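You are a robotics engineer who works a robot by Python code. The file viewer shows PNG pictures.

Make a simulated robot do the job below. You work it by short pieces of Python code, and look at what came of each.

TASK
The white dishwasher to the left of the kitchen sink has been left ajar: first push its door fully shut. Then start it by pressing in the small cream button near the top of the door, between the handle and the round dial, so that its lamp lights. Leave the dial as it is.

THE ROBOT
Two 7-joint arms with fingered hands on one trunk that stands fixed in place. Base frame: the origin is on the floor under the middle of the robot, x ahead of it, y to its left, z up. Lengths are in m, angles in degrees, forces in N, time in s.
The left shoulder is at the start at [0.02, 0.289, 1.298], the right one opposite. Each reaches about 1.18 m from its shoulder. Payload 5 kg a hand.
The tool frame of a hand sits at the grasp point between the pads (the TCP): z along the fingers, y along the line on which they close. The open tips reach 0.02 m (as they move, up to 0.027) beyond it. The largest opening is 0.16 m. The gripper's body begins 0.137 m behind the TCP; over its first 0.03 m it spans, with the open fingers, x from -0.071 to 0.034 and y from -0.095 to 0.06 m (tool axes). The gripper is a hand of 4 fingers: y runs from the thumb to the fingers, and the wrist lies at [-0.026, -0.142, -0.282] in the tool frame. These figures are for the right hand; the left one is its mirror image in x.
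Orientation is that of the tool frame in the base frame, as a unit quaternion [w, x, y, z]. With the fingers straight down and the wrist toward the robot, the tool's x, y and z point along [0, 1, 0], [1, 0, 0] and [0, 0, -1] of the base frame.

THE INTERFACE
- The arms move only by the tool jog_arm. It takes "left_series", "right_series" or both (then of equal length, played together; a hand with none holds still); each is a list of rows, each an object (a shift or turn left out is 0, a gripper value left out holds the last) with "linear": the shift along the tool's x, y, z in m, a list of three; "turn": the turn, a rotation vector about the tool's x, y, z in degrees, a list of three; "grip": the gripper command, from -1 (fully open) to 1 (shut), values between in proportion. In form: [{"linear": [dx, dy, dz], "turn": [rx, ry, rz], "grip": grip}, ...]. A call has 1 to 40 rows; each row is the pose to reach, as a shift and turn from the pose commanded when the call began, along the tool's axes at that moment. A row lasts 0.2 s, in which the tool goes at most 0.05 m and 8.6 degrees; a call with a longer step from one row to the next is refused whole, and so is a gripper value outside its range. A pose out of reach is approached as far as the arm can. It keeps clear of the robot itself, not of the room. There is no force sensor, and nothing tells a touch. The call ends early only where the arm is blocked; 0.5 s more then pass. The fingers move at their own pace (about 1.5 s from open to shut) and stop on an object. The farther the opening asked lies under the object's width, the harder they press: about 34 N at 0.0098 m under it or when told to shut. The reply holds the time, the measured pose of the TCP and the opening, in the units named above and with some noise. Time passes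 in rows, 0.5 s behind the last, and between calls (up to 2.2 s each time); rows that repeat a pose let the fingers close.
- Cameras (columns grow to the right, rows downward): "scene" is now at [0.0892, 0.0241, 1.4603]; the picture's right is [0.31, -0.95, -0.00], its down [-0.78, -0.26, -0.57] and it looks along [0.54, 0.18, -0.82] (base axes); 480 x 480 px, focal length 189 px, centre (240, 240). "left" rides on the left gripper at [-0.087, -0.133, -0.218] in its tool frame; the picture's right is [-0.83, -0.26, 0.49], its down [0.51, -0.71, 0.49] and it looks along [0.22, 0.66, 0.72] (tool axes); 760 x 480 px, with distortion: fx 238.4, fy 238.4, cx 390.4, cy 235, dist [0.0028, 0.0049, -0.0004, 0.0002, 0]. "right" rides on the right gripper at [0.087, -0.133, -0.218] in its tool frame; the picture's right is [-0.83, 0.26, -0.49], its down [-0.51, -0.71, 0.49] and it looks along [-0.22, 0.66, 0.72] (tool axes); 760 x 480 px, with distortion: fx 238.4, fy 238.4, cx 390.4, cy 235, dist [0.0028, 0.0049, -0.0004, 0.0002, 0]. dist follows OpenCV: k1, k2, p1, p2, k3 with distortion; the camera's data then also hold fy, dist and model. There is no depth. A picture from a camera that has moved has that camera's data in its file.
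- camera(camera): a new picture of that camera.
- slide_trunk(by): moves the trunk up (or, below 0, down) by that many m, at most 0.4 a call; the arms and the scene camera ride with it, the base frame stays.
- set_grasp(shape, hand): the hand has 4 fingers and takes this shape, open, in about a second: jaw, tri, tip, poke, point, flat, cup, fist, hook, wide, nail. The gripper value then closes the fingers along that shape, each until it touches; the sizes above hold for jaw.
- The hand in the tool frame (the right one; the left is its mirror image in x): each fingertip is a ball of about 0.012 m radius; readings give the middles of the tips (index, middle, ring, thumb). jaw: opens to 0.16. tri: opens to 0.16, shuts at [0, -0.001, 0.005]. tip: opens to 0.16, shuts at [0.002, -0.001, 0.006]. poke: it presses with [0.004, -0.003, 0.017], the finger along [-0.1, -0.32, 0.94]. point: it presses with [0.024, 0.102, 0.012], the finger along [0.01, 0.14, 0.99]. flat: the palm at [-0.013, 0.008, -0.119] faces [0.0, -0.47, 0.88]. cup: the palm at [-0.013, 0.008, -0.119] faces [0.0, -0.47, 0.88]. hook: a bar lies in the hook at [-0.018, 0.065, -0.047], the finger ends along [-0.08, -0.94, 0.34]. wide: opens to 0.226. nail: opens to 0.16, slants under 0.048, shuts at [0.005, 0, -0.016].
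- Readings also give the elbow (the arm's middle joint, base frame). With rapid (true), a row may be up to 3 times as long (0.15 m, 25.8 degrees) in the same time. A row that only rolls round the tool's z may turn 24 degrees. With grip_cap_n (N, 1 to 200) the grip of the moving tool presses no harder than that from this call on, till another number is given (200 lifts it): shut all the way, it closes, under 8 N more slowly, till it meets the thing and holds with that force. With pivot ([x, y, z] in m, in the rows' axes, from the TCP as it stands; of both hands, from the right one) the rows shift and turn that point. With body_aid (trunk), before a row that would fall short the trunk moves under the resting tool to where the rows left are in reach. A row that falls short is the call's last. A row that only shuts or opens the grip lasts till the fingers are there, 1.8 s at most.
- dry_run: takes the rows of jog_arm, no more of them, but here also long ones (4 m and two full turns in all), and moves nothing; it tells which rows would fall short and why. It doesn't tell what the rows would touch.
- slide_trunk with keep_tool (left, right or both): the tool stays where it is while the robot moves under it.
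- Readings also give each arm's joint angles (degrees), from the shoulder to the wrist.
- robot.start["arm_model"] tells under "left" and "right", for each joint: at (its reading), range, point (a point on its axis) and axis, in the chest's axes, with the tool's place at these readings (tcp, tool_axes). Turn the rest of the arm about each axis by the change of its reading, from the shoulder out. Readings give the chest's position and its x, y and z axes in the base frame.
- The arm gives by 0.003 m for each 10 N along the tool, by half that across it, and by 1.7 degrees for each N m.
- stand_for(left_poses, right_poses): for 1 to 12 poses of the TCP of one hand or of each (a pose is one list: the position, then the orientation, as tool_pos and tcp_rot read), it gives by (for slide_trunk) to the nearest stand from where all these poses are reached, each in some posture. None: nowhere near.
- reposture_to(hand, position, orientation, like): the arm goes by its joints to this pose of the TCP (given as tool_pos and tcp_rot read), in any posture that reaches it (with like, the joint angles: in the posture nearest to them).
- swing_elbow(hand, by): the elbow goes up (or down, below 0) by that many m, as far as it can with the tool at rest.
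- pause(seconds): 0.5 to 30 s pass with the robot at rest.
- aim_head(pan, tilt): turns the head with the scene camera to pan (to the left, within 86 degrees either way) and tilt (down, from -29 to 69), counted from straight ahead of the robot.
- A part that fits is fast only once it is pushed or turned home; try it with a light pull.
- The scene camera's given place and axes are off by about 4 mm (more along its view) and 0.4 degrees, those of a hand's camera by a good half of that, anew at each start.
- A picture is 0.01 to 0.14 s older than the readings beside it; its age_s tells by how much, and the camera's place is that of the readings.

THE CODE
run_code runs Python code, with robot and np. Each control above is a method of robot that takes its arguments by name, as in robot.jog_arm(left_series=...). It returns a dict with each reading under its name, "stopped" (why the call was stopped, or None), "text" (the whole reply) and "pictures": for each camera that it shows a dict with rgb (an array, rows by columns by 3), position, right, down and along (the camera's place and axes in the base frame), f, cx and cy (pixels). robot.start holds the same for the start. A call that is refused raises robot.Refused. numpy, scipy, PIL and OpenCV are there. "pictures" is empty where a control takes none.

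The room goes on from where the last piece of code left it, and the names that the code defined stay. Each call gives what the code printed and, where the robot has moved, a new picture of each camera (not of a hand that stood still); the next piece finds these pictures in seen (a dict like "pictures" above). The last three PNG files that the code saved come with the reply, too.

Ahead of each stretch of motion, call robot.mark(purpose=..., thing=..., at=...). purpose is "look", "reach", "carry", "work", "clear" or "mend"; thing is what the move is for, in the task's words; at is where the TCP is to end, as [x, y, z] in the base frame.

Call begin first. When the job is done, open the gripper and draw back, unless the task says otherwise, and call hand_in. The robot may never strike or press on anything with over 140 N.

Request:
begin()

```text
The code runs in /workdir/runs/start0.
time_s: 0.0
left_tool_pos: [0.6039, 0.3401, 0.876]
left_tcp_rot: [0.0, 0.707, 0.707, -0.001]
left_finger_gap: 0.1595
left_shape: jaw
left_fingertips: [[-0.0107, 0.0909, 0.0041], [0.0185, 0.0924, 0.0056], [0.0476, 0.0928, -0.0002], [-0.0003, -0.0929, 0.0031]]
left_joint angles: [131.7, 12.1, -3.8, 124.6, -5.7, 30.5, -7.5]
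left_elbow: [0.3679, 0.3854, 1.5629]
right_tool_pos: [0.5902, -0.1062, 0.8786]
right_tcp_rot: [0.0, 0.707, 0.707, -0.001]
right_finger_gap: 0.1596
right_shape: jaw
right_fingertips: [[0.0116, 0.0901, 0.0051], [-0.019, 0.0924, 0.0062], [-0.0481, 0.0929, 0.0004], [0.0, -0.0927, 0.0027]]
right_joint angles: [129.8, -4.9, 19.9, 123.5, 34.7, 36.1, -23.5]
right_elbow: [0.3841, -0.2407, 1.5548]
trunk travel left (down, up): [-0.3, 0.39]
chest position: [0.0085, 0.0014, 1.3021]
chest axes: [[1.0, 0.0, -0.0068], [0.0, 1.0, -0.001], [0.0068, 0.001, 1.0]]
head pan, tilt: [18.1, 55.2]
at 0 s; pictures: scene, right, left
```

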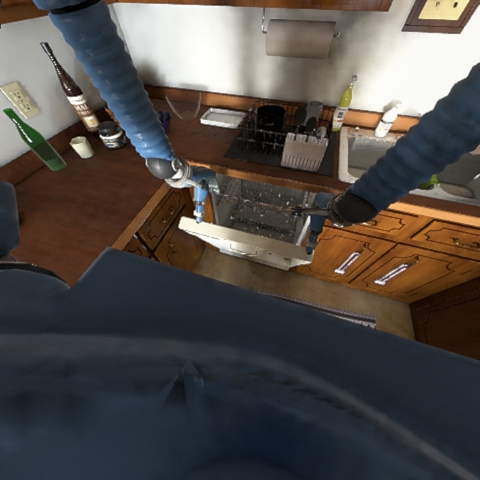

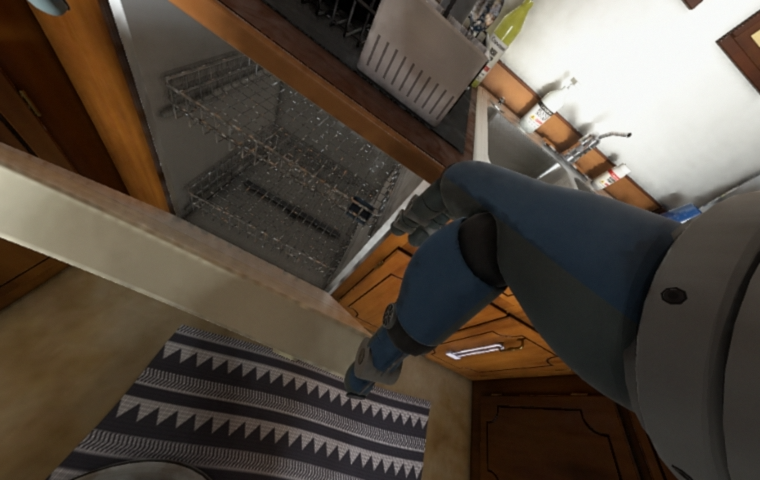

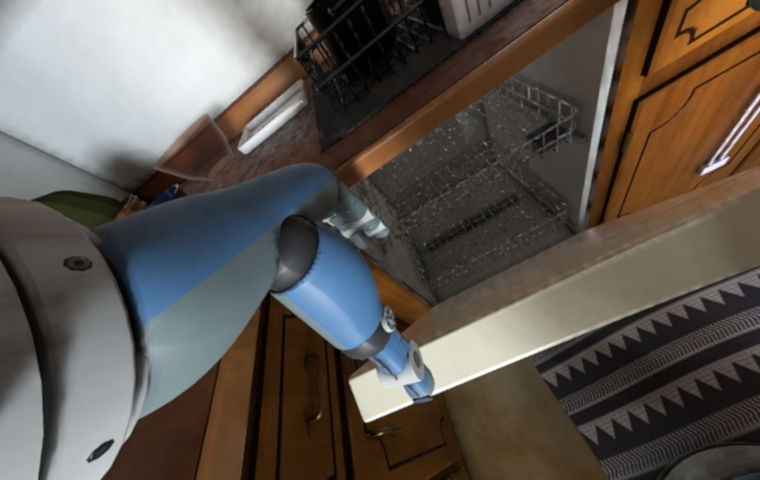

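```python
from PIL import Image
import cv2, json
print(robot.start.keys())
print(robot.start['text'])
print(robot.start['arm_model'])
P=robot.start['pictures']
for k,v in P.items():
    print(k,{a:b for a,b in v.items() if a!='rgb'})
im=Image.fromarray(P['scene']['rgb']).crop((150,140,350,300)).resize((1200,960),Image.LANCZOS);im.save('s.png')
Image.fromarray(P['left']['rgb']).resize((1520,960),Image.LANCZOS).save('l.png')
Image.fromarray(P['right']['rgb']).resize((1520,960),Image.LANCZOS).save('r.png')
```

```text
dict_keys(['stopped', 'text', 'time_s', 'left_tool_pos', 'left_tcp_rot', 'left_finger_gap', 'left_shape', 'left_fingertips', 'left_joint angles', 'left_elbow', 'right_tool_pos', 'right_tcp_rot', 'right_finger_gap', 'right_shape', 'right_fingertips', 'right_joint angles', 'right_elbow', 'trunk travel left (down, up)', 'chest position', 'chest axes', 'head pan, tilt', 'pictures', 'arm_model'])
time_s: 0.0
left_tool_pos: [0.6039, 0.3401, 0.876]
left_tcp_rot: [0.0, 0.707, 0.707, -0.001]
left_finger_gap: 0.1595
left_shape: jaw
left_fingertips: [[-0.0107, 0.0909, 0.0041], [0.0185, 0.0924, 0.0056], [0.0476, 0.0928, -0.0002], [-0.0003, -0.0929, 0.0031]]
left_joint angles: [131.7, 12.1, -3.8, 124.6, -5.7, 30.5, -7.5]
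left_elbow: [0.3679, 0.3854, 1.5629]
right_tool_pos: [0.5902, -0.1062, 0.8786]
right_tcp_rot: [0.0, 0.707, 0.707, -0.001]
right_finger_gap: 0.1596
right_shape: jaw
right_fingertips: [[0.0116, 0.0901, 0.0051], [-0.019, 0.0924, 0.0062], [-0.0481, 0.0929, 0.0004], [0.0, -0.0927, 0.0027]]
right_joint angles: [129.8, -4.9, 19.9, 123.5, 34.7, 36.1, -23.5]
right_elbow: [0.3841, -0.2407, 1.5548]
trunk travel left (down, up): [-0.3, 0.39]
chest position: [0.0085, 0.0014, 1.3021]
chest axes: [[1.0, 0.0, -0.0068], [0.0, 1.0, -0.001], [0.0068, 0.001, 1.0]]
head pan, tilt: [18.1, 55.2]
{'left': {'at': [131.7, 12.14, -3.82, 124.63, -5.71, 30.47, -7.46], 'range': [[-66.0, 170.0], [-23.0, 147.0], [-147.0, 147.0], [2.0, 144.0], [-164.0, 164.0], [-115.0, 115.0], [-172.0, 172.0]], 'point': [[0.0112, 0.2069, -0.0029], [0.0112, 0.2878, -0.0028], [0.1085, 0.3159, 0.0852], [0.3584, 0.3838, 0.2644], [0.4091, 0.3824, 0.1377], [0.4455, 0.3642, -0.1401], [0.4791, 0.3643, -0.1836]], 'axis': [[0.0, -1.0, -0.001], [-0.6704, -0.0008, 0.742], [-0.7254, -0.2096, -0.6556], [-0.2003, 0.9756, -0.0903], [-0.1295, 0.065, 0.9894], [0.1027, -0.9916, 0.0785], [-0.6118, -0.0007, 0.791]], 'slides': [False, False, False, False, False, False, False], 'tcp': [0.5914, 0.3381, -0.4202], 'tool_axes': [[0.0001, 1.0, 0.0009], [0.9999, -0.0001, 0.0125], [0.0125, 0.0009, -0.9999]]}, 'right': {'at': [129.77, -4.86, 19.87, 123.55, 34.72, 36.14, -23.49], 'range': [[-66.0, 170.0], [-23.0, 147.0], [-147.0, 147.0], [2.0, 144.0], [-164.0, 164.0], [-115.0, 115.0], [-172.0, 172.0]], 'point': [[0.0112, -0.2096, -0.0033], [0.0112, -0.2904, -0.0034], [0.1133, -0.2791, 0.0829], [0.3719, -0.241, 0.2586], [0.4139, -0.2009, 0.1349], [0.4325, -0.1345, -0.1372], [0.4662, -0.1344, -0.1807]], 'axis': [[0.0, -1.0, -0.001], [0.645, 0.0008, -0.7642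], [0.7614, 0.0841, 0.6428], [-0.2801, 0.9369, 0.2093], [0.0664, 0.2364, -0.9694], [-0.3151, -0.9168, -0.2452], [0.6119, 0.0012, -0.7909]], 'slides': [False, False, False, False, False, False, False], 'tcp': [0.5785, -0.1077, -0.4172], 'tool_axes': [[-0.0002, 1.0, 0.0014], [0.9999, 0.0002, 0.0127], [0.0127, 0.0014, -0.9999]]}}
scene {'position': array([0.0892, 0.0241, 1.4603]), 'right': array([ 0.3114, -0.9503, -0.0012]), 'down': array([-0.7842, -0.2563, -0.5651]), 'along': array([ 0.5367,  0.1769, -0.825 ]), 'f': 188.8, 'cx': 240.0, 'cy': 240.0, 'age_s': 0.021}
right {'position': array([ 0.4569, -0.0192,  1.0982]), 'right': array([ 0.2589, -0.8345,  0.4863]), 'down': array([-0.7092, -0.5061, -0.4909]), 'along': array([ 0.6558, -0.2178, -0.7228]), 'f': 238.4, 'cx': 390.4, 'cy': 235.0, 'fy': 238.4, 'dist': array([ 0.0028,  0.0049, -0.0004,  0.0002,  0.    ]), 'model': 'radial', 'age_s': 0.025}
left {'position': array([0.4703, 0.2514, 1.0926]), 'right': array([-0.2598, -0.8352, -0.4848]), 'down': array([-0.7108,  0.5053, -0.4895]), 'along': array([ 0.6538,  0.2174, -0.7248]), 'f': 238.4, 'cx': 390.4, 'cy': 235.0, 'fy': 238.4, 'dist': array([ 0.0028,  0.0049, -0.0004,  0.0002,  0.    ]), 'model': 'radial', 'age_s': 0.036}
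at 0 s; pictures: s.png, l.png, r.png
```

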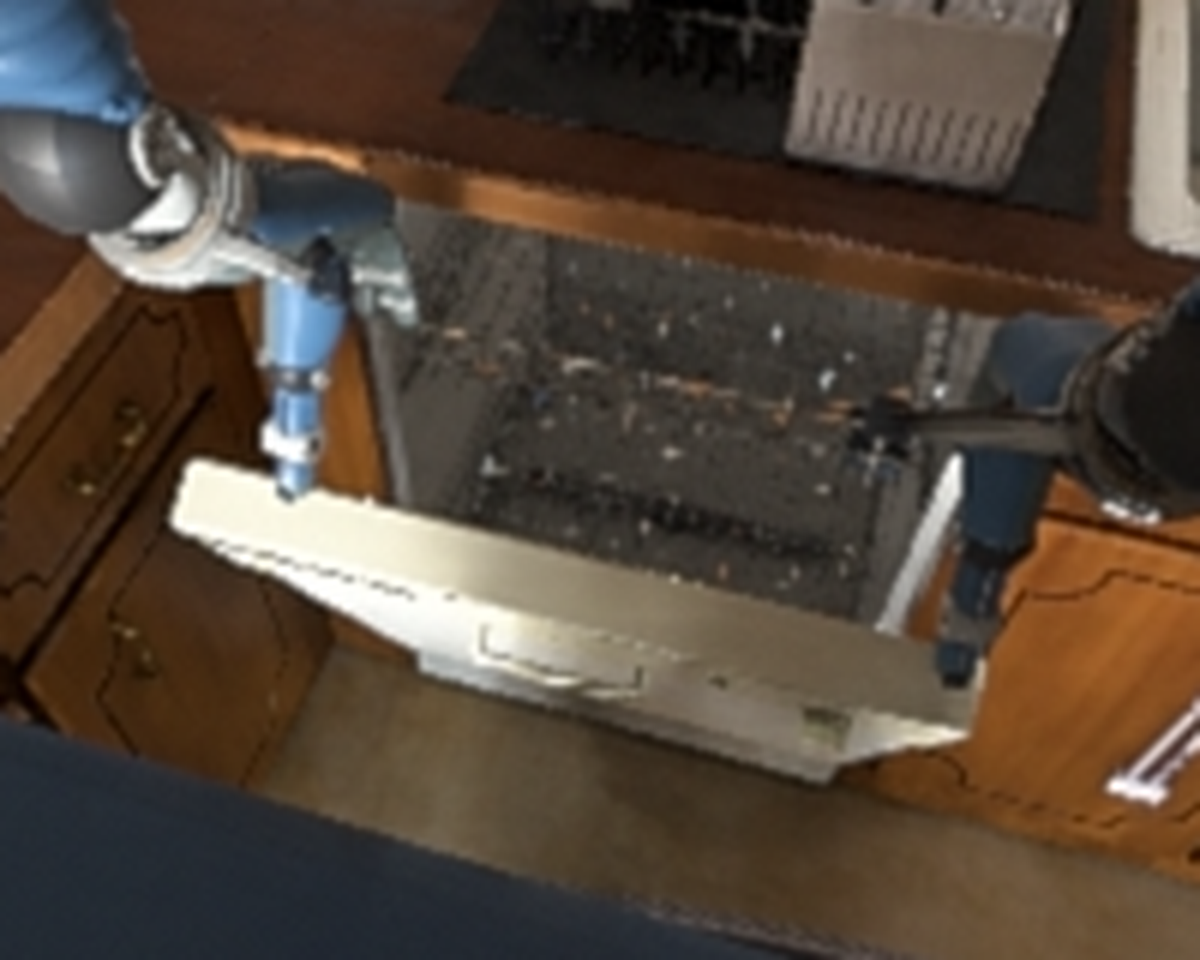

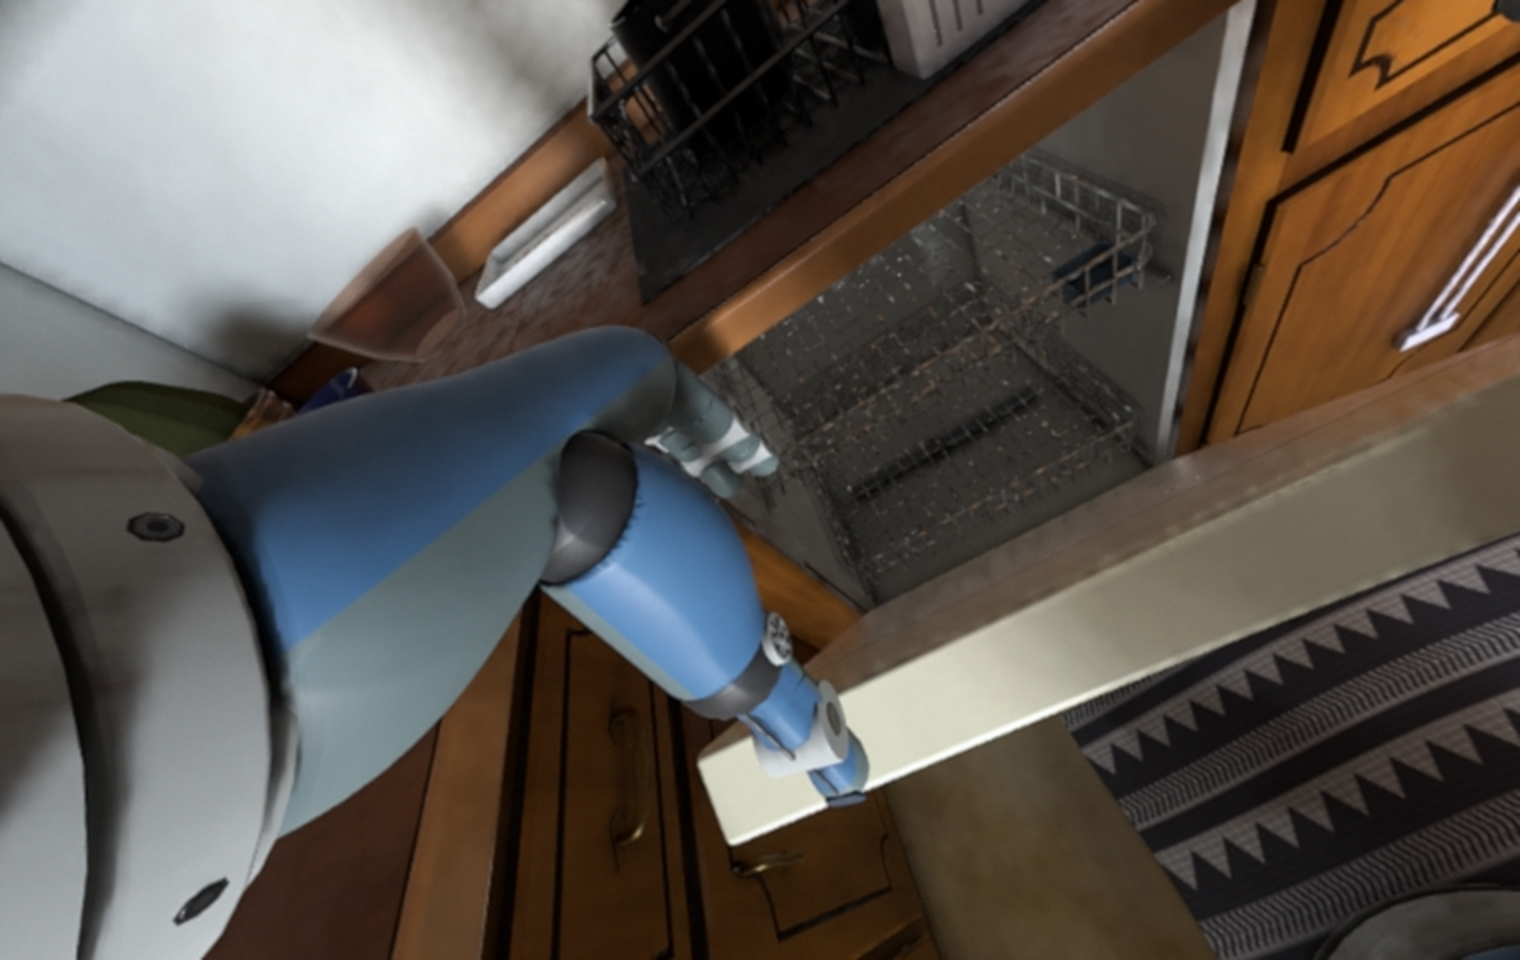

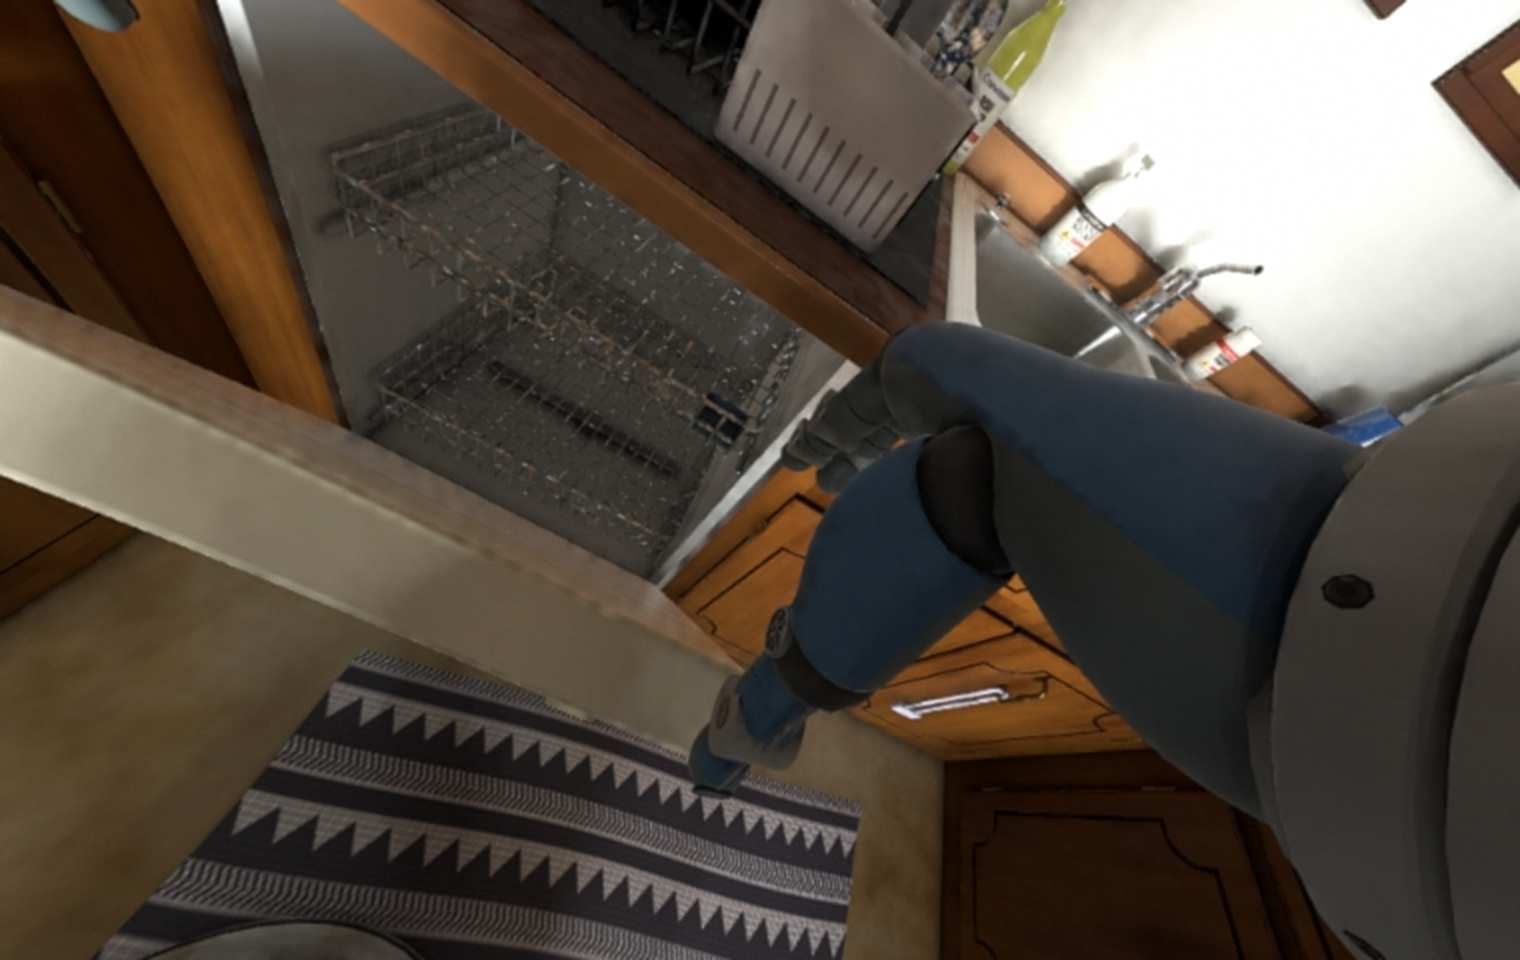

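```python
from scipy.spatial.transform import Rotation as Rot
np.set_printoptions(precision=4,suppress=True)
def ray(c,u,v):
    x=(u-c['cx'])/c['f']; y=(v-c['cy'])/c.get('fy',c['f'])
    if 'dist' in c:
        K=np.array([[c['f'],0,c['cx']],[0,c['fy'],c['cy']],[0,0,1]])
        x,y=cv2.undistortPoints(np.array([[[u,v]]],float),K,np.array(c['dist']))[0,0]
    d=x*c['right']+y*c['down']+c['along']
    return np.array(c['position']),d/np.linalg.norm(d)
def proj(c,p):
    q=np.array(p)-c['position']; q=np.array([q@c['right'],q@c['down'],q@c['along']])
    K=np.array([[c['f'],0,c['cx']],[0,c.get('fy',c['f']),c['cy']],[0,0,1]])
    return cv2.projectPoints(q.reshape(1,3),np.zeros(3),np.zeros(3),K,np.array(c.get('dist',np.zeros(5)),float))[0][0,0]
def tri(*rs):
    A=np.zeros((3,3));b=np.zeros(3)
    for o,d in rs:
        M=np.eye(3)-np.outer(d,d);A+=M;b+=M@o
    p=np.linalg.solve(A,b)
    return p,[round(float(np.linalg.norm(np.cross(p-o,d))),4) for o,d in rs]
def onpl(r,ax,val):
    o,d=r; return o+d*(val-o[ax])/d[ax]
def line_from(c1,a1,b1,c2,a2,b2):
    o1,d1=ray(c1,*a1);_,e1=ray(c1,*b1);o2,d2=ray(c2,*a2);_,e2=ray(c2,*b2)
    n1=np.cross(d1,e1);n2=np.cross(d2,e2)
    n1/=np.linalg.norm(n1);n2/=np.linalg.norm(n2)
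    return [o1+d*((o2-o1)@n2)/(d@n2) for d in (d1,e1)],np.degrees(np.arccos(abs(n1@n2)))
S=lambda u,v:(150+u/6-0.5,140+v/6-0.5)
H=lambda u,v:(u/2-0.5,v/2-0.5)
sc,lc,rc=P['scene'],P['left'],P['right']
print('inner left',tri(ray(sc,*S(190,460)),ray(lc,*H(698,757))))
print('outer left',tri(ray(sc,*S(170,527)),ray(lc,*H(730,845))))
print('outer edge', line_from(sc,S(170,527),S(970,738),lc,H(730,845),H(1520,532)))
print('outer edge', line_from(sc,S(170,527),S(970,738),rc,H(0,476),H(690,755)))
print('inner edge', line_from(sc,S(190,460),S(985,660),lc,H(698,757),H(1520,385)))
print('counter bottom', line_from(sc,S(400,200),S(980,315),lc,H(700,370),H(1240,0)))
print('counter bottom', line_from(sc,S(400,200),S(980,315),rc,H(335,0),H(860,365)))
print('counter top', line_from(sc,S(400,155),S(980,275),rc,H(435,0),H(890,330)))
print('counter top', line_from(sc,S(400,155),S(980,275),lc,H(670,340),H(1160,0)))
print('rack corner',tri(ray(lc,*H(1150,215)),ray(sc,*S(900,395))))
for u,v in [(420,668),(830,785)]:
    for z in (0,0.1,0.15,0.2): print(onpl(ray(sc,*S(u,v)),2,z))
print('floor corner',onpl(ray(sc,*S(335,645)),2,0))
for u,v in [(130,290),(0,440)]: print('leftcounter',onpl(ray(sc,*S(u,v)),2,0.88))
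```

```text
inner left (array([0.5546, 0.4587, 0.8074]), [0.0028, 0.0028])
outer left (array([0.5073, 0.4586, 0.7839]), [0.0012, 0.0012])
outer edge ([array([0.507 , 0.4593, 0.7851]), array([ 0.5037, -0.1325,  0.8002])], np.float64(25.326027619962204))
outer edge ([array([0.5045, 0.4567, 0.7891]), array([ 0.5075, -0.134 ,  0.7942])], np.float64(22.714569444824864))
inner edge ([array([0.5525, 0.4588, 0.8124]), array([ 0.5425, -0.1274,  0.8347])], np.float64(19.73868922990213))
counter bottom ([array([0.8307, 0.3947, 0.8645]), array([ 0.8929, -0.0928,  0.8203])], np.float64(6.179514831469372))
counter bottom ([array([0.8411, 0.3999, 0.8561]), array([ 0.8603, -0.0881,  0.8463])], np.float64(6.578138518401371))
counter top ([array([0.8395, 0.3941, 0.9016]), array([ 0.8154, -0.0708,  0.9165])], np.float64(9.899276587183126))
counter top ([array([0.847 , 0.3978, 0.8959]), array([ 0.8841, -0.0798,  0.8651])], np.float64(8.864641858438201))
rack corner (array([ 0.8404, -0.0486,  0.7433]), [0.0155, 0.0155])
[0.8692 0.4761 0.    ]
[0.8158 0.4452 0.1   ]
[0.789  0.4297 0.15  ]
[0.7623 0.4142 0.2   ]
[ 0.8696 -0.1433  0.    ]
[ 0.8162 -0.1319  0.1   ]
[ 0.7895 -0.1261  0.15  ]
[ 0.7628 -0.1204  0.2   ]
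floor corner [ 0.867   0.6144 -0.    ]
leftcounter [0.6447 0.5399 0.88  ]
leftcounter [0.4799 0.5468 0.88  ]
at 0 s; pictures: none, as the robot has not moved
```

```python
def avg(cam,n=6):
    ps=[robot.camera(camera=cam)['pictures'][cam] for _ in range(n)]
    c=dict(ps[0]); c['rgb']=np.mean([p['rgb'].astype(float) for p in ps],0).astype(np.uint8)
    for k in('position','right','down','along'): c[k]=np.mean([p[k] for p in ps],0)
    return c
def crop(c,box,s,name,gain=1.0):
    a=np.clip(c['rgb'].astype(float)*gain,0,255).astype(np.uint8)
    Image.fromarray(a).crop(box).resize(((box[2]-box[0])*s,(box[3]-box[1])*s),Image.BICUBIC).save(name)
sc=avg('scene');
crop(sc,(170,205,320,280),10,'s.png')
print('L',onpl(ray(sc,*S(420,655)),1,0.459),onpl(ray(sc,*S(300,595)),1,0.459))
print('R',onpl(ray(sc,*S(835,765)),1,-0.133))
# side frame of the tub
print('left frame',line_from(rc,H(222,0),H(345,425),sc,S(360,320),S(398,500)))
print('right frame',line_from(lc,H(1255,0),H(1170,455),rc,H(858,370),H(660,588)))
print('right frame',line_from(lc,H(1255,0),H(1170,455),sc,S(965,460),S(897,632)))
print('drawer corner',onpl(ray(lc,*H(1287,150)),0,0.85))
print('base',onpl(ray(lc,*H(1450,888)),2,0.3),onpl(ray(rc,*H(300,922)),2,0.3), onpl(ray(lc,*H(1450,888)),2,0.1),onpl(ray(rc,*H(300,922)),2,0.1))
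```

```text
L [0.846  0.459  0.0813] [0.6297 0.459  0.5273]
R [ 0.8466 -0.133   0.1008]
left frame ([array([0.8941, 0.4928, 0.759 ]), array([0.8359, 0.4402, 0.2285])], np.float64(17.78321741519565))
right frame ([array([ 0.8599, -0.1353,  0.8337]), array([ 0.8568, -0.143 ,  0.1806])], np.float64(28.84949919123694))
right frame ([array([ 0.8396, -0.1152,  0.8472]), array([ 0.8566, -0.1428,  0.181 ])], np.float64(35.68156277217558))
drawer corner [ 0.85   -0.1878  0.6895]
base [0.3393 0.0376 0.3   ] [0.3326 0.0478 0.3   ] [ 0.3063 -0.0164  0.1   ] [0.3015 0.0646 0.1   ]
at 0 s; pictures: s.png
```

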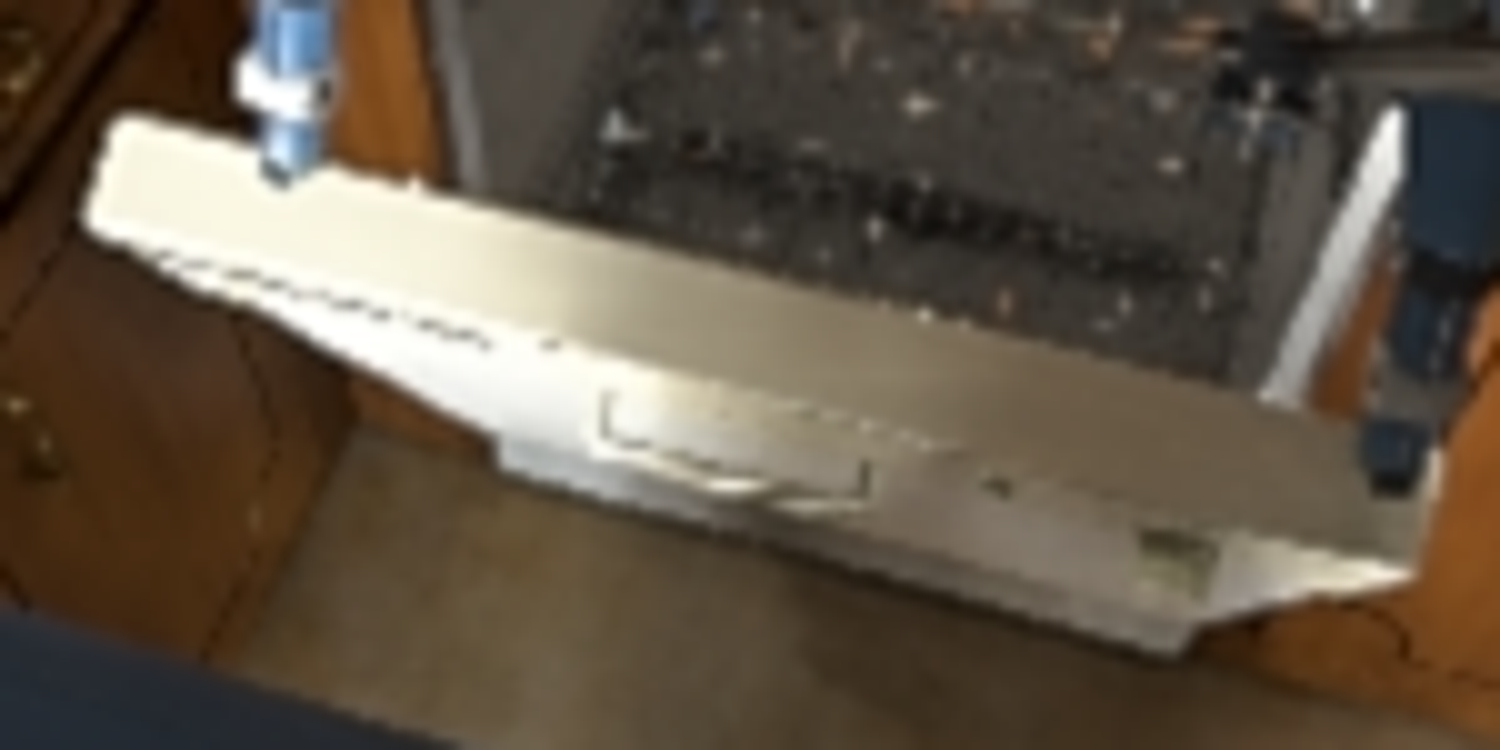

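```python
from scipy.interpolate import CubicSpline, PchipInterpolator
def q2R(q): return Rot.from_quat([q[1],q[2],q[3],q[0]])
R0=Rot.from_matrix(np.array([[0,1,0],[1,0,0],[0,0,-1]],float).T)
def ori(pitch,yaw=0): return Rot.from_euler('z',yaw,degrees=True)*Rot.from_euler('y',-(90-pitch),degrees=True)*R0
cmd={h:(np.array(robot.start[h+'_tool_pos']),q2R(robot.start[h+'_tcp_rot'])) for h in('left','right')}
def rows(h,poses):
    p0,r0=cmd[h]
    return [{'linear':r0.inv().apply(p-p0).tolist(),'turn':np.degrees((r0.inv()*r).as_rotvec()).tolist()} for p,r in poses]
def steps(h,poses):
    L=[cmd[h]]+poses
    return np.array([[np.linalg.norm(b[0]-a[0]),np.degrees((a[1].inv()*b[1]).magnitude())] for a,b in zip(L,L[1:])]).max(0)
def pose(pt,tp,pitch,yaw=0):
    r=ori(pitch,yaw); return (np.array(pt,float)-r.apply(tp),r)
def path(W,tp,n,ease=True):
    W=np.array(W,float) # x,y,z,pitch,yaw of tool point tp
    d=np.r_[0,np.cumsum(np.linalg.norm(np.diff(W*[1,1,1,.003,.003],axis=0),axis=1))]; d/=d[-1]
    f=PchipInterpolator(d,W); t=np.arange(1,n+1)/n
    if ease: t=0.5*t+0.5*(3*t**2-2*t**3)
    return [pose(w[:3],tp,w[3],w[4]) for w in f(t)]
K=np.array([0.018,0.056,-0.023])
k0=cmd['left'][0]+cmd['left'][1].apply(K); print(k0)
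A=path([[*k0,90,0],[0.55,0.35,0.88,77,0],[0.475,0.34,0.83,68,0],[0.468,0.335,0.78,63,0],[0.495,0.335,0.735,60,0]],K,10)
print(steps('left',A))
HX,HZ=0.805,0.155
def arc(a,r=0.642): return np.array([HX-r*np.sin(np.radians(a)),0.335,HZ+r*np.cos(np.radians(a))])
B=[pose(arc(a),K,45+15*a/27) for a in np.linspace(25,0,10)]
T=np.array([-0.024,0.102,0.012])
C=[pose([0.74,0.3,0.8],K,42),pose([0.77,0.03,0.8],T,30),pose([0.81,0.03,0.8],T,30)]
Rr=[(cmd['right'][0]+np.array([0,0,0.08])*min(1,(i+1)/6),cmd['right'][1]) for i in range(len(A+B+C))]
r=robot.dry_run(left_series=rows('left',A+B+C),right_series=rows('right',Rr)); print(r['text'])
r=robot.dry_run(left_series=rows('left',A)); print(r['text'])
```

```text
[0.6599 0.3581 0.8989]
[0.0405 3.9173]
every row is in reach
left fingertips at the last pose, as now bent (base frame): [[0.797, 0.042, 0.793], [0.798, 0.072, 0.794], [0.794, 0.101, 0.798], [0.703, 0.053, 0.635]]
right fingertips at the last pose, as now bent (base frame): [[0.68, -0.096, 0.954], [0.681, -0.126, 0.953], [0.682, -0.155, 0.959], [0.496, -0.107, 0.956]]
every row is in reach
left fingertips at the last pose, as now bent (base frame): [[0.538, 0.305, 0.728], [0.539, 0.335, 0.727], [0.537, 0.364, 0.733], [0.378, 0.316, 0.637]]
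at 0 s; pictures: scene
```

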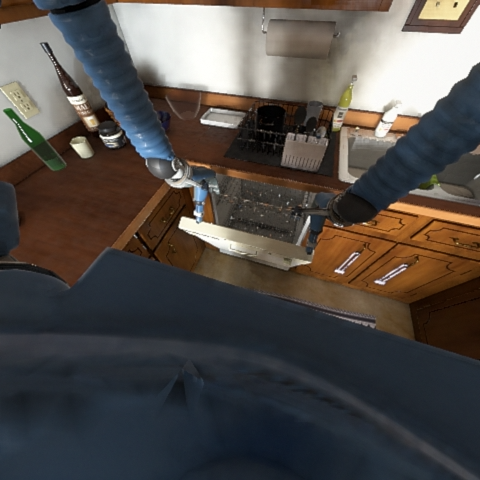

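```python
def go(left=None,right=None,**kw):
    a={}
    if left: a['left_series']=rows('left',left)
    if right: a['right_series']=rows('right',right)
    r=robot.jog_arm(**a,**kw)
    for h,s in(('left',left),('right',right)):
        if s:
            cmd[h]=s[-1]
            print(h,'err',np.array(r[h+'_tool_pos'])-s[-1][0],np.degrees((q2R(r[h+'_tcp_rot'])*s[-1][1].inv()).as_rotvec()))
    print(r['text']); return r
robot.mark(purpose='reach',thing='dishwasher door',at=A[-1][0].tolist())
r=robot.set_grasp(shape='fist',hand='left'); print(r['text'])
t=np.arange(1,11)/10; e=3*t**2-2*t**3
Rr=[(cmd['right'][0]+np.array([0,0,0.08])*s,cmd['right'][1]) for s in e]
r=go(A,Rr)
```

```text
time_s: 1.6
left_tool_pos: [0.6032, 0.339, 0.8764]
left_tcp_rot: [-0.001, 0.707, 0.707, -0.001]
left_finger_gap: 0.0002
left_shape: fist
left_fingertips: [[-0.0126, -0.0037, -0.0771], [0.0171, -0.0105, -0.0862], [0.0446, -0.0152, -0.0953], [-0.0545, 0.0449, -0.0307]]
left_joint angles: [131.9, 12.0, -3.8, 124.6, -5.6, 30.1, -7.4]
left_elbow: [0.3649, 0.3853, 1.5659]
right_tool_pos: [0.5901, -0.1065, 0.8786]
right_tcp_rot: [0.0, 0.707, 0.707, -0.002]
right_finger_gap: 0.1596
right_shape: jaw
right_fingertips: [[0.0116, 0.0901, 0.0051], [-0.019, 0.0924, 0.0062], [-0.0481, 0.0929, 0.0004], [0.0, -0.0927, 0.0027]]
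right_joint angles: [129.8, -4.9, 19.8, 123.5, 34.8, 36.0, -23.6]
right_elbow: [0.3831, -0.236, 1.5557]
trunk travel left (down, up): [-0.3, 0.39]
chest position: [0.0081, 0.0014, 1.3021]
chest axes: [[1.0, 0.0, -0.0066], [0.0, 1.0, -0.001], [0.0066, 0.001, 1.0]]
head pan, tilt: [18.1, 55.2]
left err [ 0.0005 -0.0006 -0.0021] [ 0.0783 -0.0768  0.021 ]
right err [0.0001 0.0001 0.0011] [-0.081  0.081  0.   ]
time_s: 5.1
left_tool_pos: [0.4585, 0.3164, 0.685]
left_tcp_rot: [0.183, 0.683, 0.683, 0.184]
left_finger_gap: 0.0002
left_shape: fist
left_fingertips: [[-0.0096, -0.0084, -0.0906], [0.0173, -0.0106, -0.0902], [0.0446, -0.0152, -0.0984], [-0.0344, 0.0261, -0.031]]
left_joint angles: [78.7, 20.6, 5.9, 122.5, -19.7, 107.4, -16.5]
left_elbow: [0.4234, 0.4414, 1.1796]
right_tool_pos: [0.5903, -0.1061, 0.9597]
right_tcp_rot: [0.0, 0.707, 0.707, -0.002]
right_finger_gap: 0.1596
right_shape: jaw
right_fingertips: [[0.0116, 0.0901, 0.0051], [-0.019, 0.0924, 0.0062], [-0.0481, 0.0929, 0.0004], [0.0, -0.0927, 0.0027]]
right_joint angles: [141.8, -6.4, 19.5, 126.3, 40.9, 27.0, -26.5]
right_elbow: [0.321, -0.229, 1.6257]
left joints allow a turn about the tool's z of: [200.0, -290.0]
right joints allow a turn about the tool's z of: [330.0, -240.0]
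trunk travel left (down, up): [-0.3, 0.39]
chest position: [0.0074, 0.0014, 1.3022]
chest axes: [[1.0, 0.0, -0.0059], [0.0, 1.0, -0.0013], [0.0059, 0.0013, 1.0]]
head pan, tilt: [18.1, 55.2]
at 5 s; pictures: scene, right, left
```

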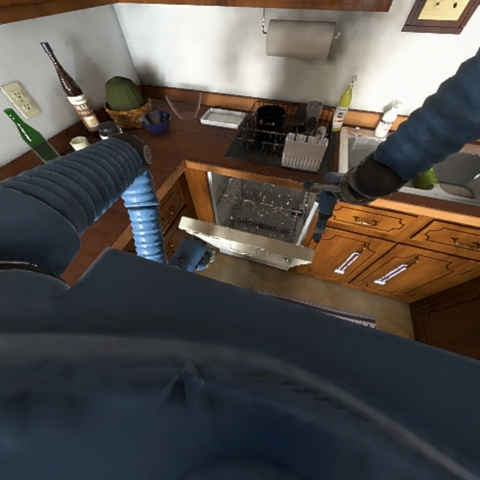

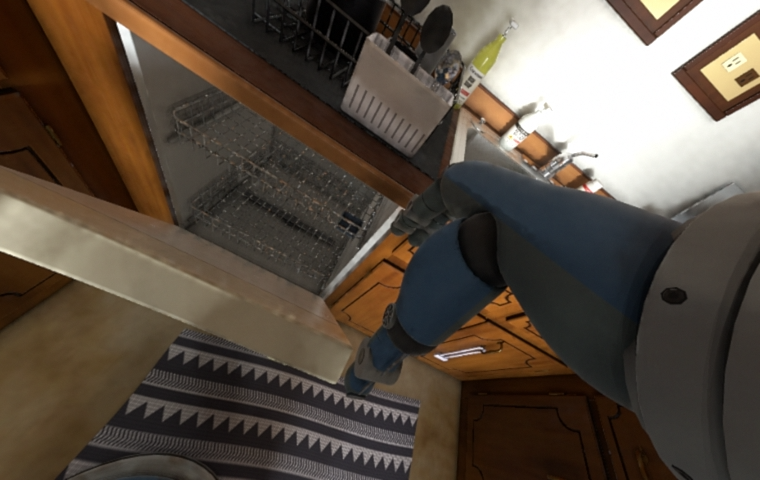

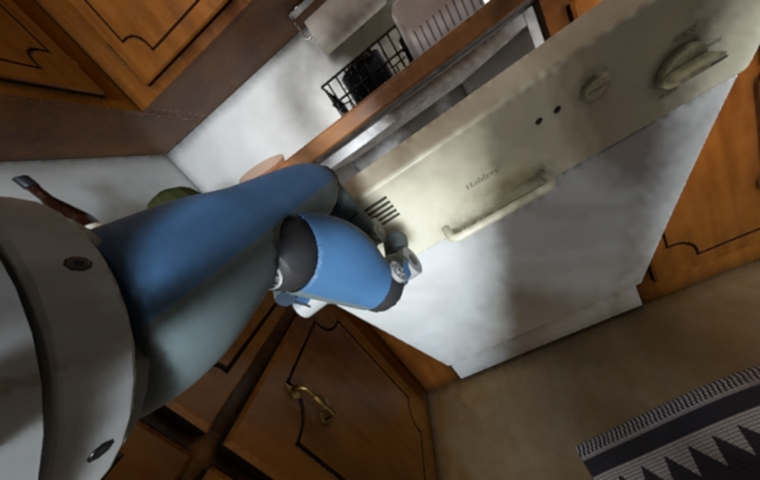

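```python
l1=avg('left');s1=avg('scene');r1=avg('right')
print({a:b for a,b in l1.items() if a!='rgb'})
crop(l1,(480,0,760,200),5,'l.png',1.3)
crop(l1,(300,120,660,400),4,'l2.png',1.2)
crop(s1,(160,150,340,290),8,'s.png')
```

```text
{'position': array([0.2354, 0.2271, 0.8074]), 'right': array([ 0.0181, -0.8342, -0.5512]), 'down': array([-0.3679,  0.5071, -0.7794]), 'along': array([ 0.9296,  0.2169, -0.2977]), 'f': 238.4, 'cx': 390.4, 'cy': 235.0, 'fy': 238.4, 'dist': array([ 0.0028,  0.0049, -0.0004,  0.0002,  0.    ]), 'model': 'radial', 'age_s': 0.025}
at 5 s; pictures: l.png, l2.png, s.png
```

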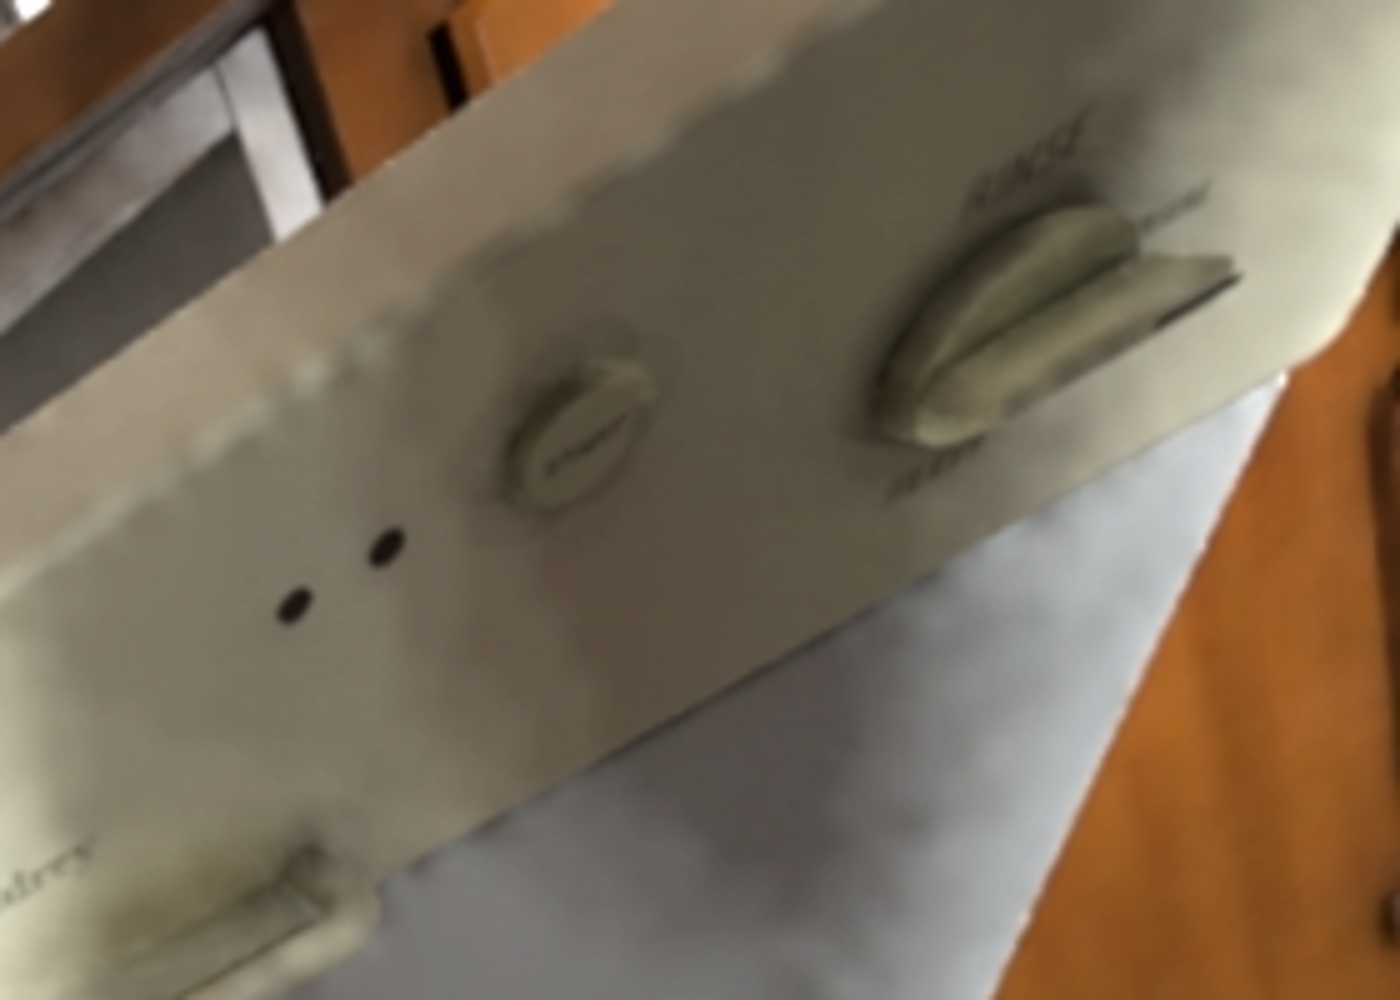

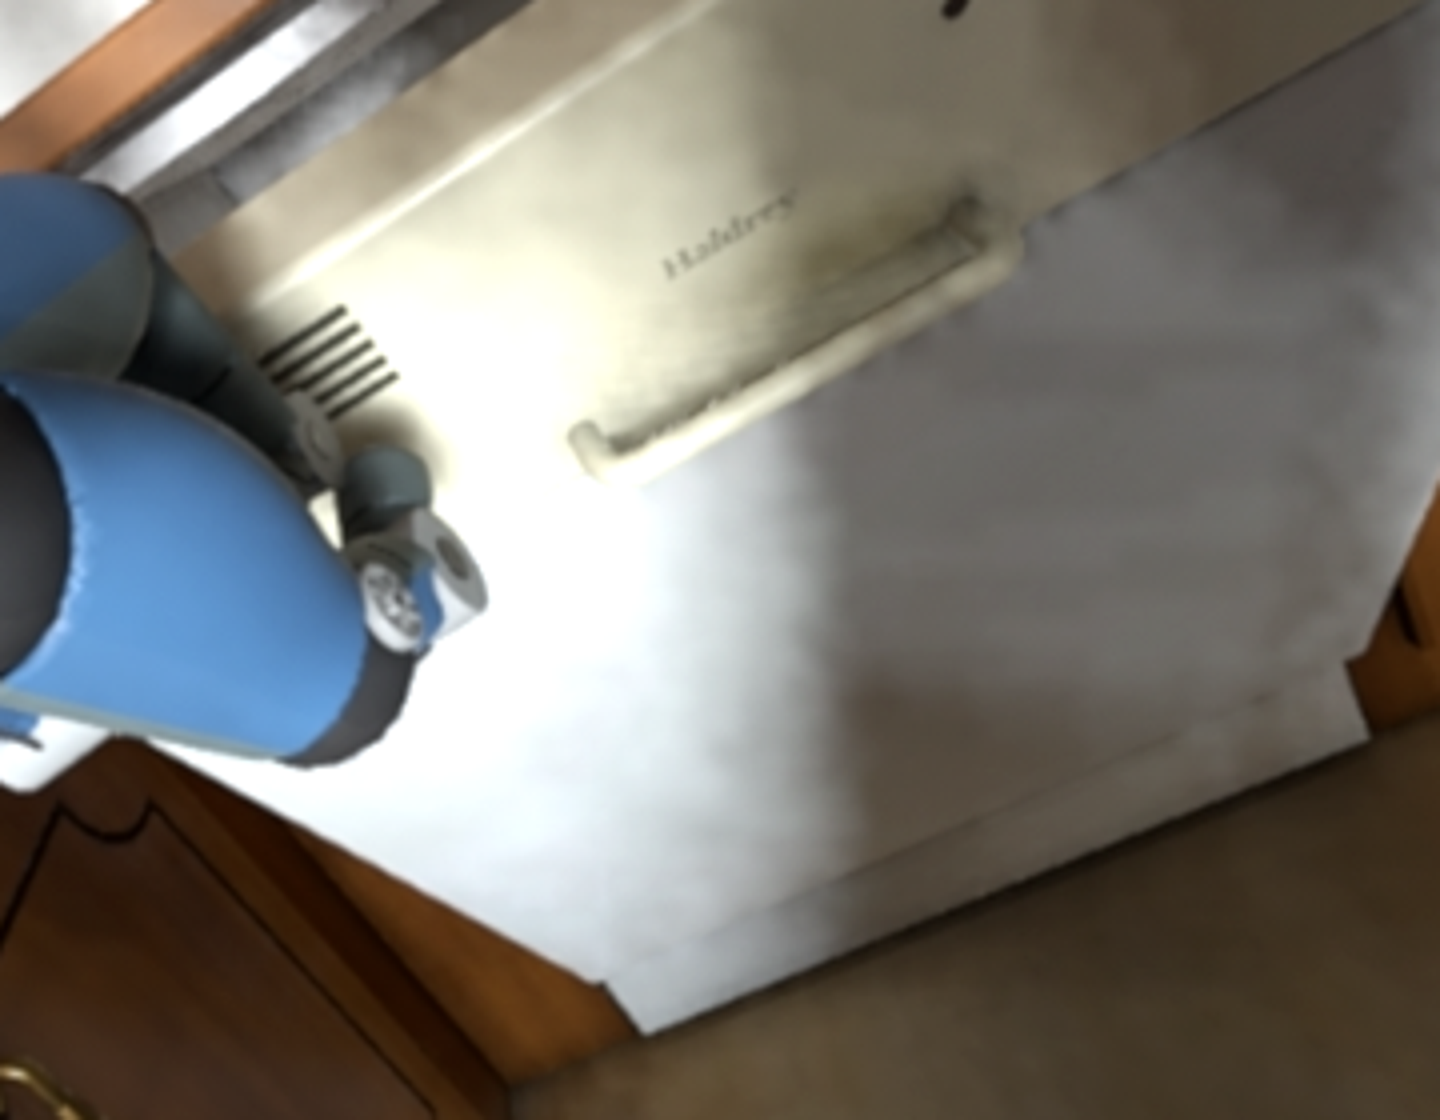

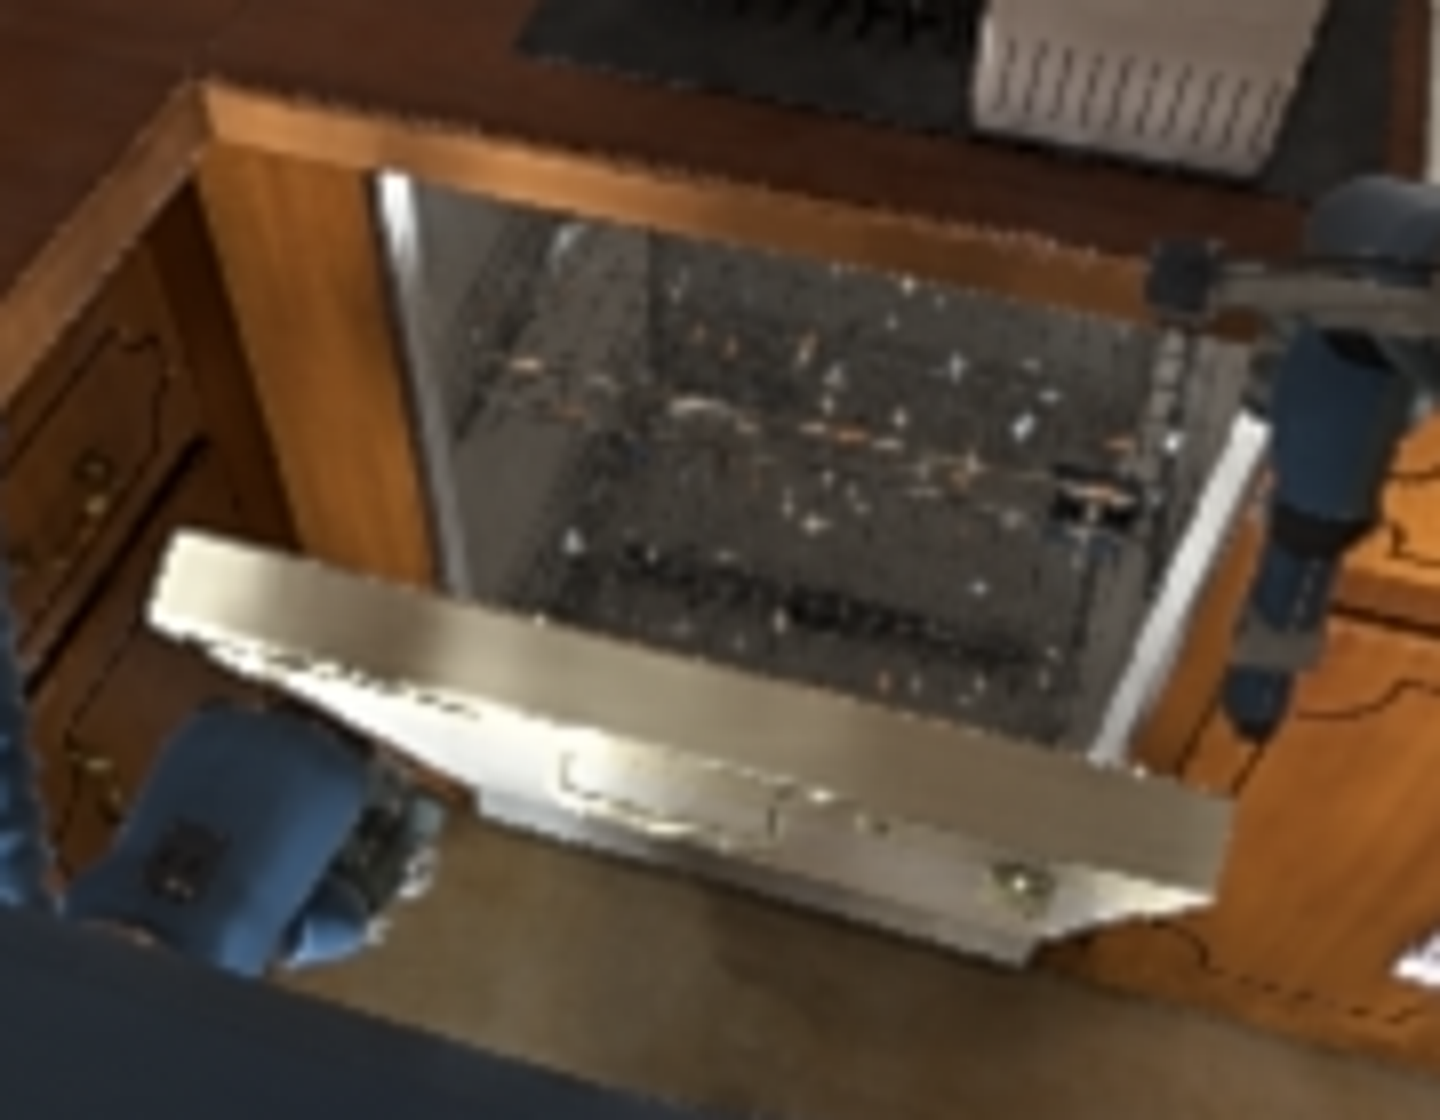

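```python
def Z(box,s): return lambda u,v:(box[0]+u/s-0.5,box[1]+v/s-0.5)
a=Z((480,0),5);b=Z((300,120),4);s8=Z((160,150),8)
print('top edge',line_from(l1,b(280,285),b(720,0),s1,s8(148,625),s8(1212,905)))
print('bottom R',tri(ray(l1,*b(1370,740)),ray(s1,*s8(1028,965))))
print('bottom L',tri(ray(l1,*b(646,1036)),ray(s1,*s8(478,815))))
print('notch R',tri(ray(l1,*b(1345,661)),ray(s1,*s8(1036,942))))
print('notch L',tri(ray(l1,*b(605,983)),ray(s1,*s8(478,792))))
print('door bot R',onpl(ray(l1,*b(1364,655)),1,-0.137))
print('panel bot R',onpl(ray(l1,*a(1288,372)),1,-0.137))
print('dial',tri(ray(l1,*a(1020,320)),ray(s1,*s8(1020,885))))
print('handle R',tri(ray(l1,*b(1015,255)),ray(s1,*s8(775,845))))
print('handle L',tri(ray(l1,*b(605,478)),ray(s1,*s8(562,790))))
print('frame top R',onpl(ray(l1,*a(262,28)),0,0.857))
def onplane(r,p,n):
    o,d=r; return o+d*((p-o)@n)/(d@n)
n=np.array([np.cos(np.radians(25)),0,np.sin(np.radians(25))]); p=np.array([0.506,0,0.789]); up=np.array([-n[2],0,n[0]])
for nm,uv,off in [('lamp1',a(294,606),0),('lamp2',a(386,547),0),('btn',a(585,447),0.006),('btnL',a(530,490),0.006),('btnR',a(640,405),0.006),('hL',b(585,435),0),('hR',b(965,213),0),('vent',b(345,310),0),('panel',a(800,640),0)]:
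    q=onplane(ray(l1,*uv),p-off*n,n); print(nm,q,(q-p)@up)
```

```text
top edge ([array([0.5111, 0.2813, 0.7784]), array([0.5143, 0.1422, 0.7757])], np.float64(51.807726065794455))
bottom R (array([ 0.8719, -0.1495, -0.0129]), [0.0073, 0.0073])
bottom L (array([ 0.8729,  0.4774, -0.0204]), [0.0049, 0.0049])
notch R (array([ 0.8425, -0.1378,  0.1002]), [0.0032, 0.0032])
notch L (array([0.8368, 0.4575, 0.0998]), [0.0016, 0.0016])
door bot R [ 0.8165 -0.137   0.1249]
panel bot R [ 0.5741 -0.137   0.6476]
dial (array([ 0.5365, -0.0519,  0.7069]), [0.0037, 0.0037])
handle R (array([0.5491, 0.0895, 0.6549]), [0.0039, 0.0039])
handle L (array([0.5491, 0.2311, 0.6549]), [0.0009, 0.0009])
frame top R [ 0.857  -0.1365  0.8659]
lamp1 [0.5302 0.0844 0.7371] -0.05727144985800141
lamp2 [0.5301 0.0641 0.7373] -0.05709072606865662
btn [0.5251 0.0276 0.7338] -0.058120884190654254
btnL [0.5259 0.0384 0.732 ] -0.06004030396847414
btnR [0.5244 0.0171 0.7353] -0.05648640883003226
hL [0.5626 0.2302 0.6675] -0.13403400437451551
hR [0.5623 0.0885 0.6682] -0.13332632108762524
vent [0.5192 0.2709 0.7606] -0.03129017149489723
panel [ 0.5704 -0.035   0.6508] -0.15248647040429927
at 5 s; pictures: none, as the robot has not moved
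```

```python
k0=cmd['left'][0]+cmd['left'][1].apply(K)
def arc(a,r=0.685): return np.array([0.812-r*np.sin(np.radians(a)),0.342,0.122+r*np.cos(np.radians(a))])
W=[[*k0,60,0]]+[[*arc(a),45+15*a/27,0] for a in (23,18,13,8,4,1.5)]
B=path(W,K,15); print(steps('left',B),W[-1])
robot.mark(purpose='work',thing='dishwasher door',at=B[-1][0].tolist())
r=go(B)
```

```text
[0.0267 1.1987] [np.float64(0.7940687904091069), np.float64(0.342), np.float64(0.8067652676082567), 45.833333333333336, 0]
left err [-0.0017 -0.0017 -0.0029] [-0.0751  0.037  -0.0305]
time_s: 8.7
left_tool_pos: [0.7682, 0.3223, 0.7483]
left_tcp_rot: [0.266, 0.655, 0.655, 0.265]
left_finger_gap: 0.0002
left_shape: fist
left_fingertips: [[-0.0096, -0.0084, -0.0906], [0.0173, -0.0106, -0.0902], [0.0446, -0.0152, -0.0984], [-0.0336, 0.0262, -0.0293]]
left_joint angles: [89.2, 17.8, 10.3, 94.9, -16.0, 84.0, -11.4]
left_elbow: [0.4467, 0.4182, 1.2611]
right_tool_pos: [0.5902, -0.1063, 0.9597]
right_tcp_rot: [0.0, 0.707, 0.707, -0.002]
right_finger_gap: 0.1596
right_shape: jaw
right_fingertips: [[0.0116, 0.0901, 0.0051], [-0.019, 0.0924, 0.0062], [-0.0481, 0.0929, 0.0004], [0.0, -0.0927, 0.0027]]
right_joint angles: [141.7, -6.3, 19.6, 126.4, 40.7, 27.4, -26.3]
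right_elbow: [0.318, -0.2293, 1.6266]
left joints allow a turn about the tool's z of: [200.0, -360.0]
trunk travel left (down, up): [-0.3, 0.39]
chest position: [0.0093, 0.0011, 1.3026]
chest axes: [[1.0, -0.0001, -0.007], [0.0001, 1.0, -0.001], [0.007, 0.001, 1.0]]
head pan, tilt: [18.1, 55.2]
at 9 s; pictures: scene, left
```

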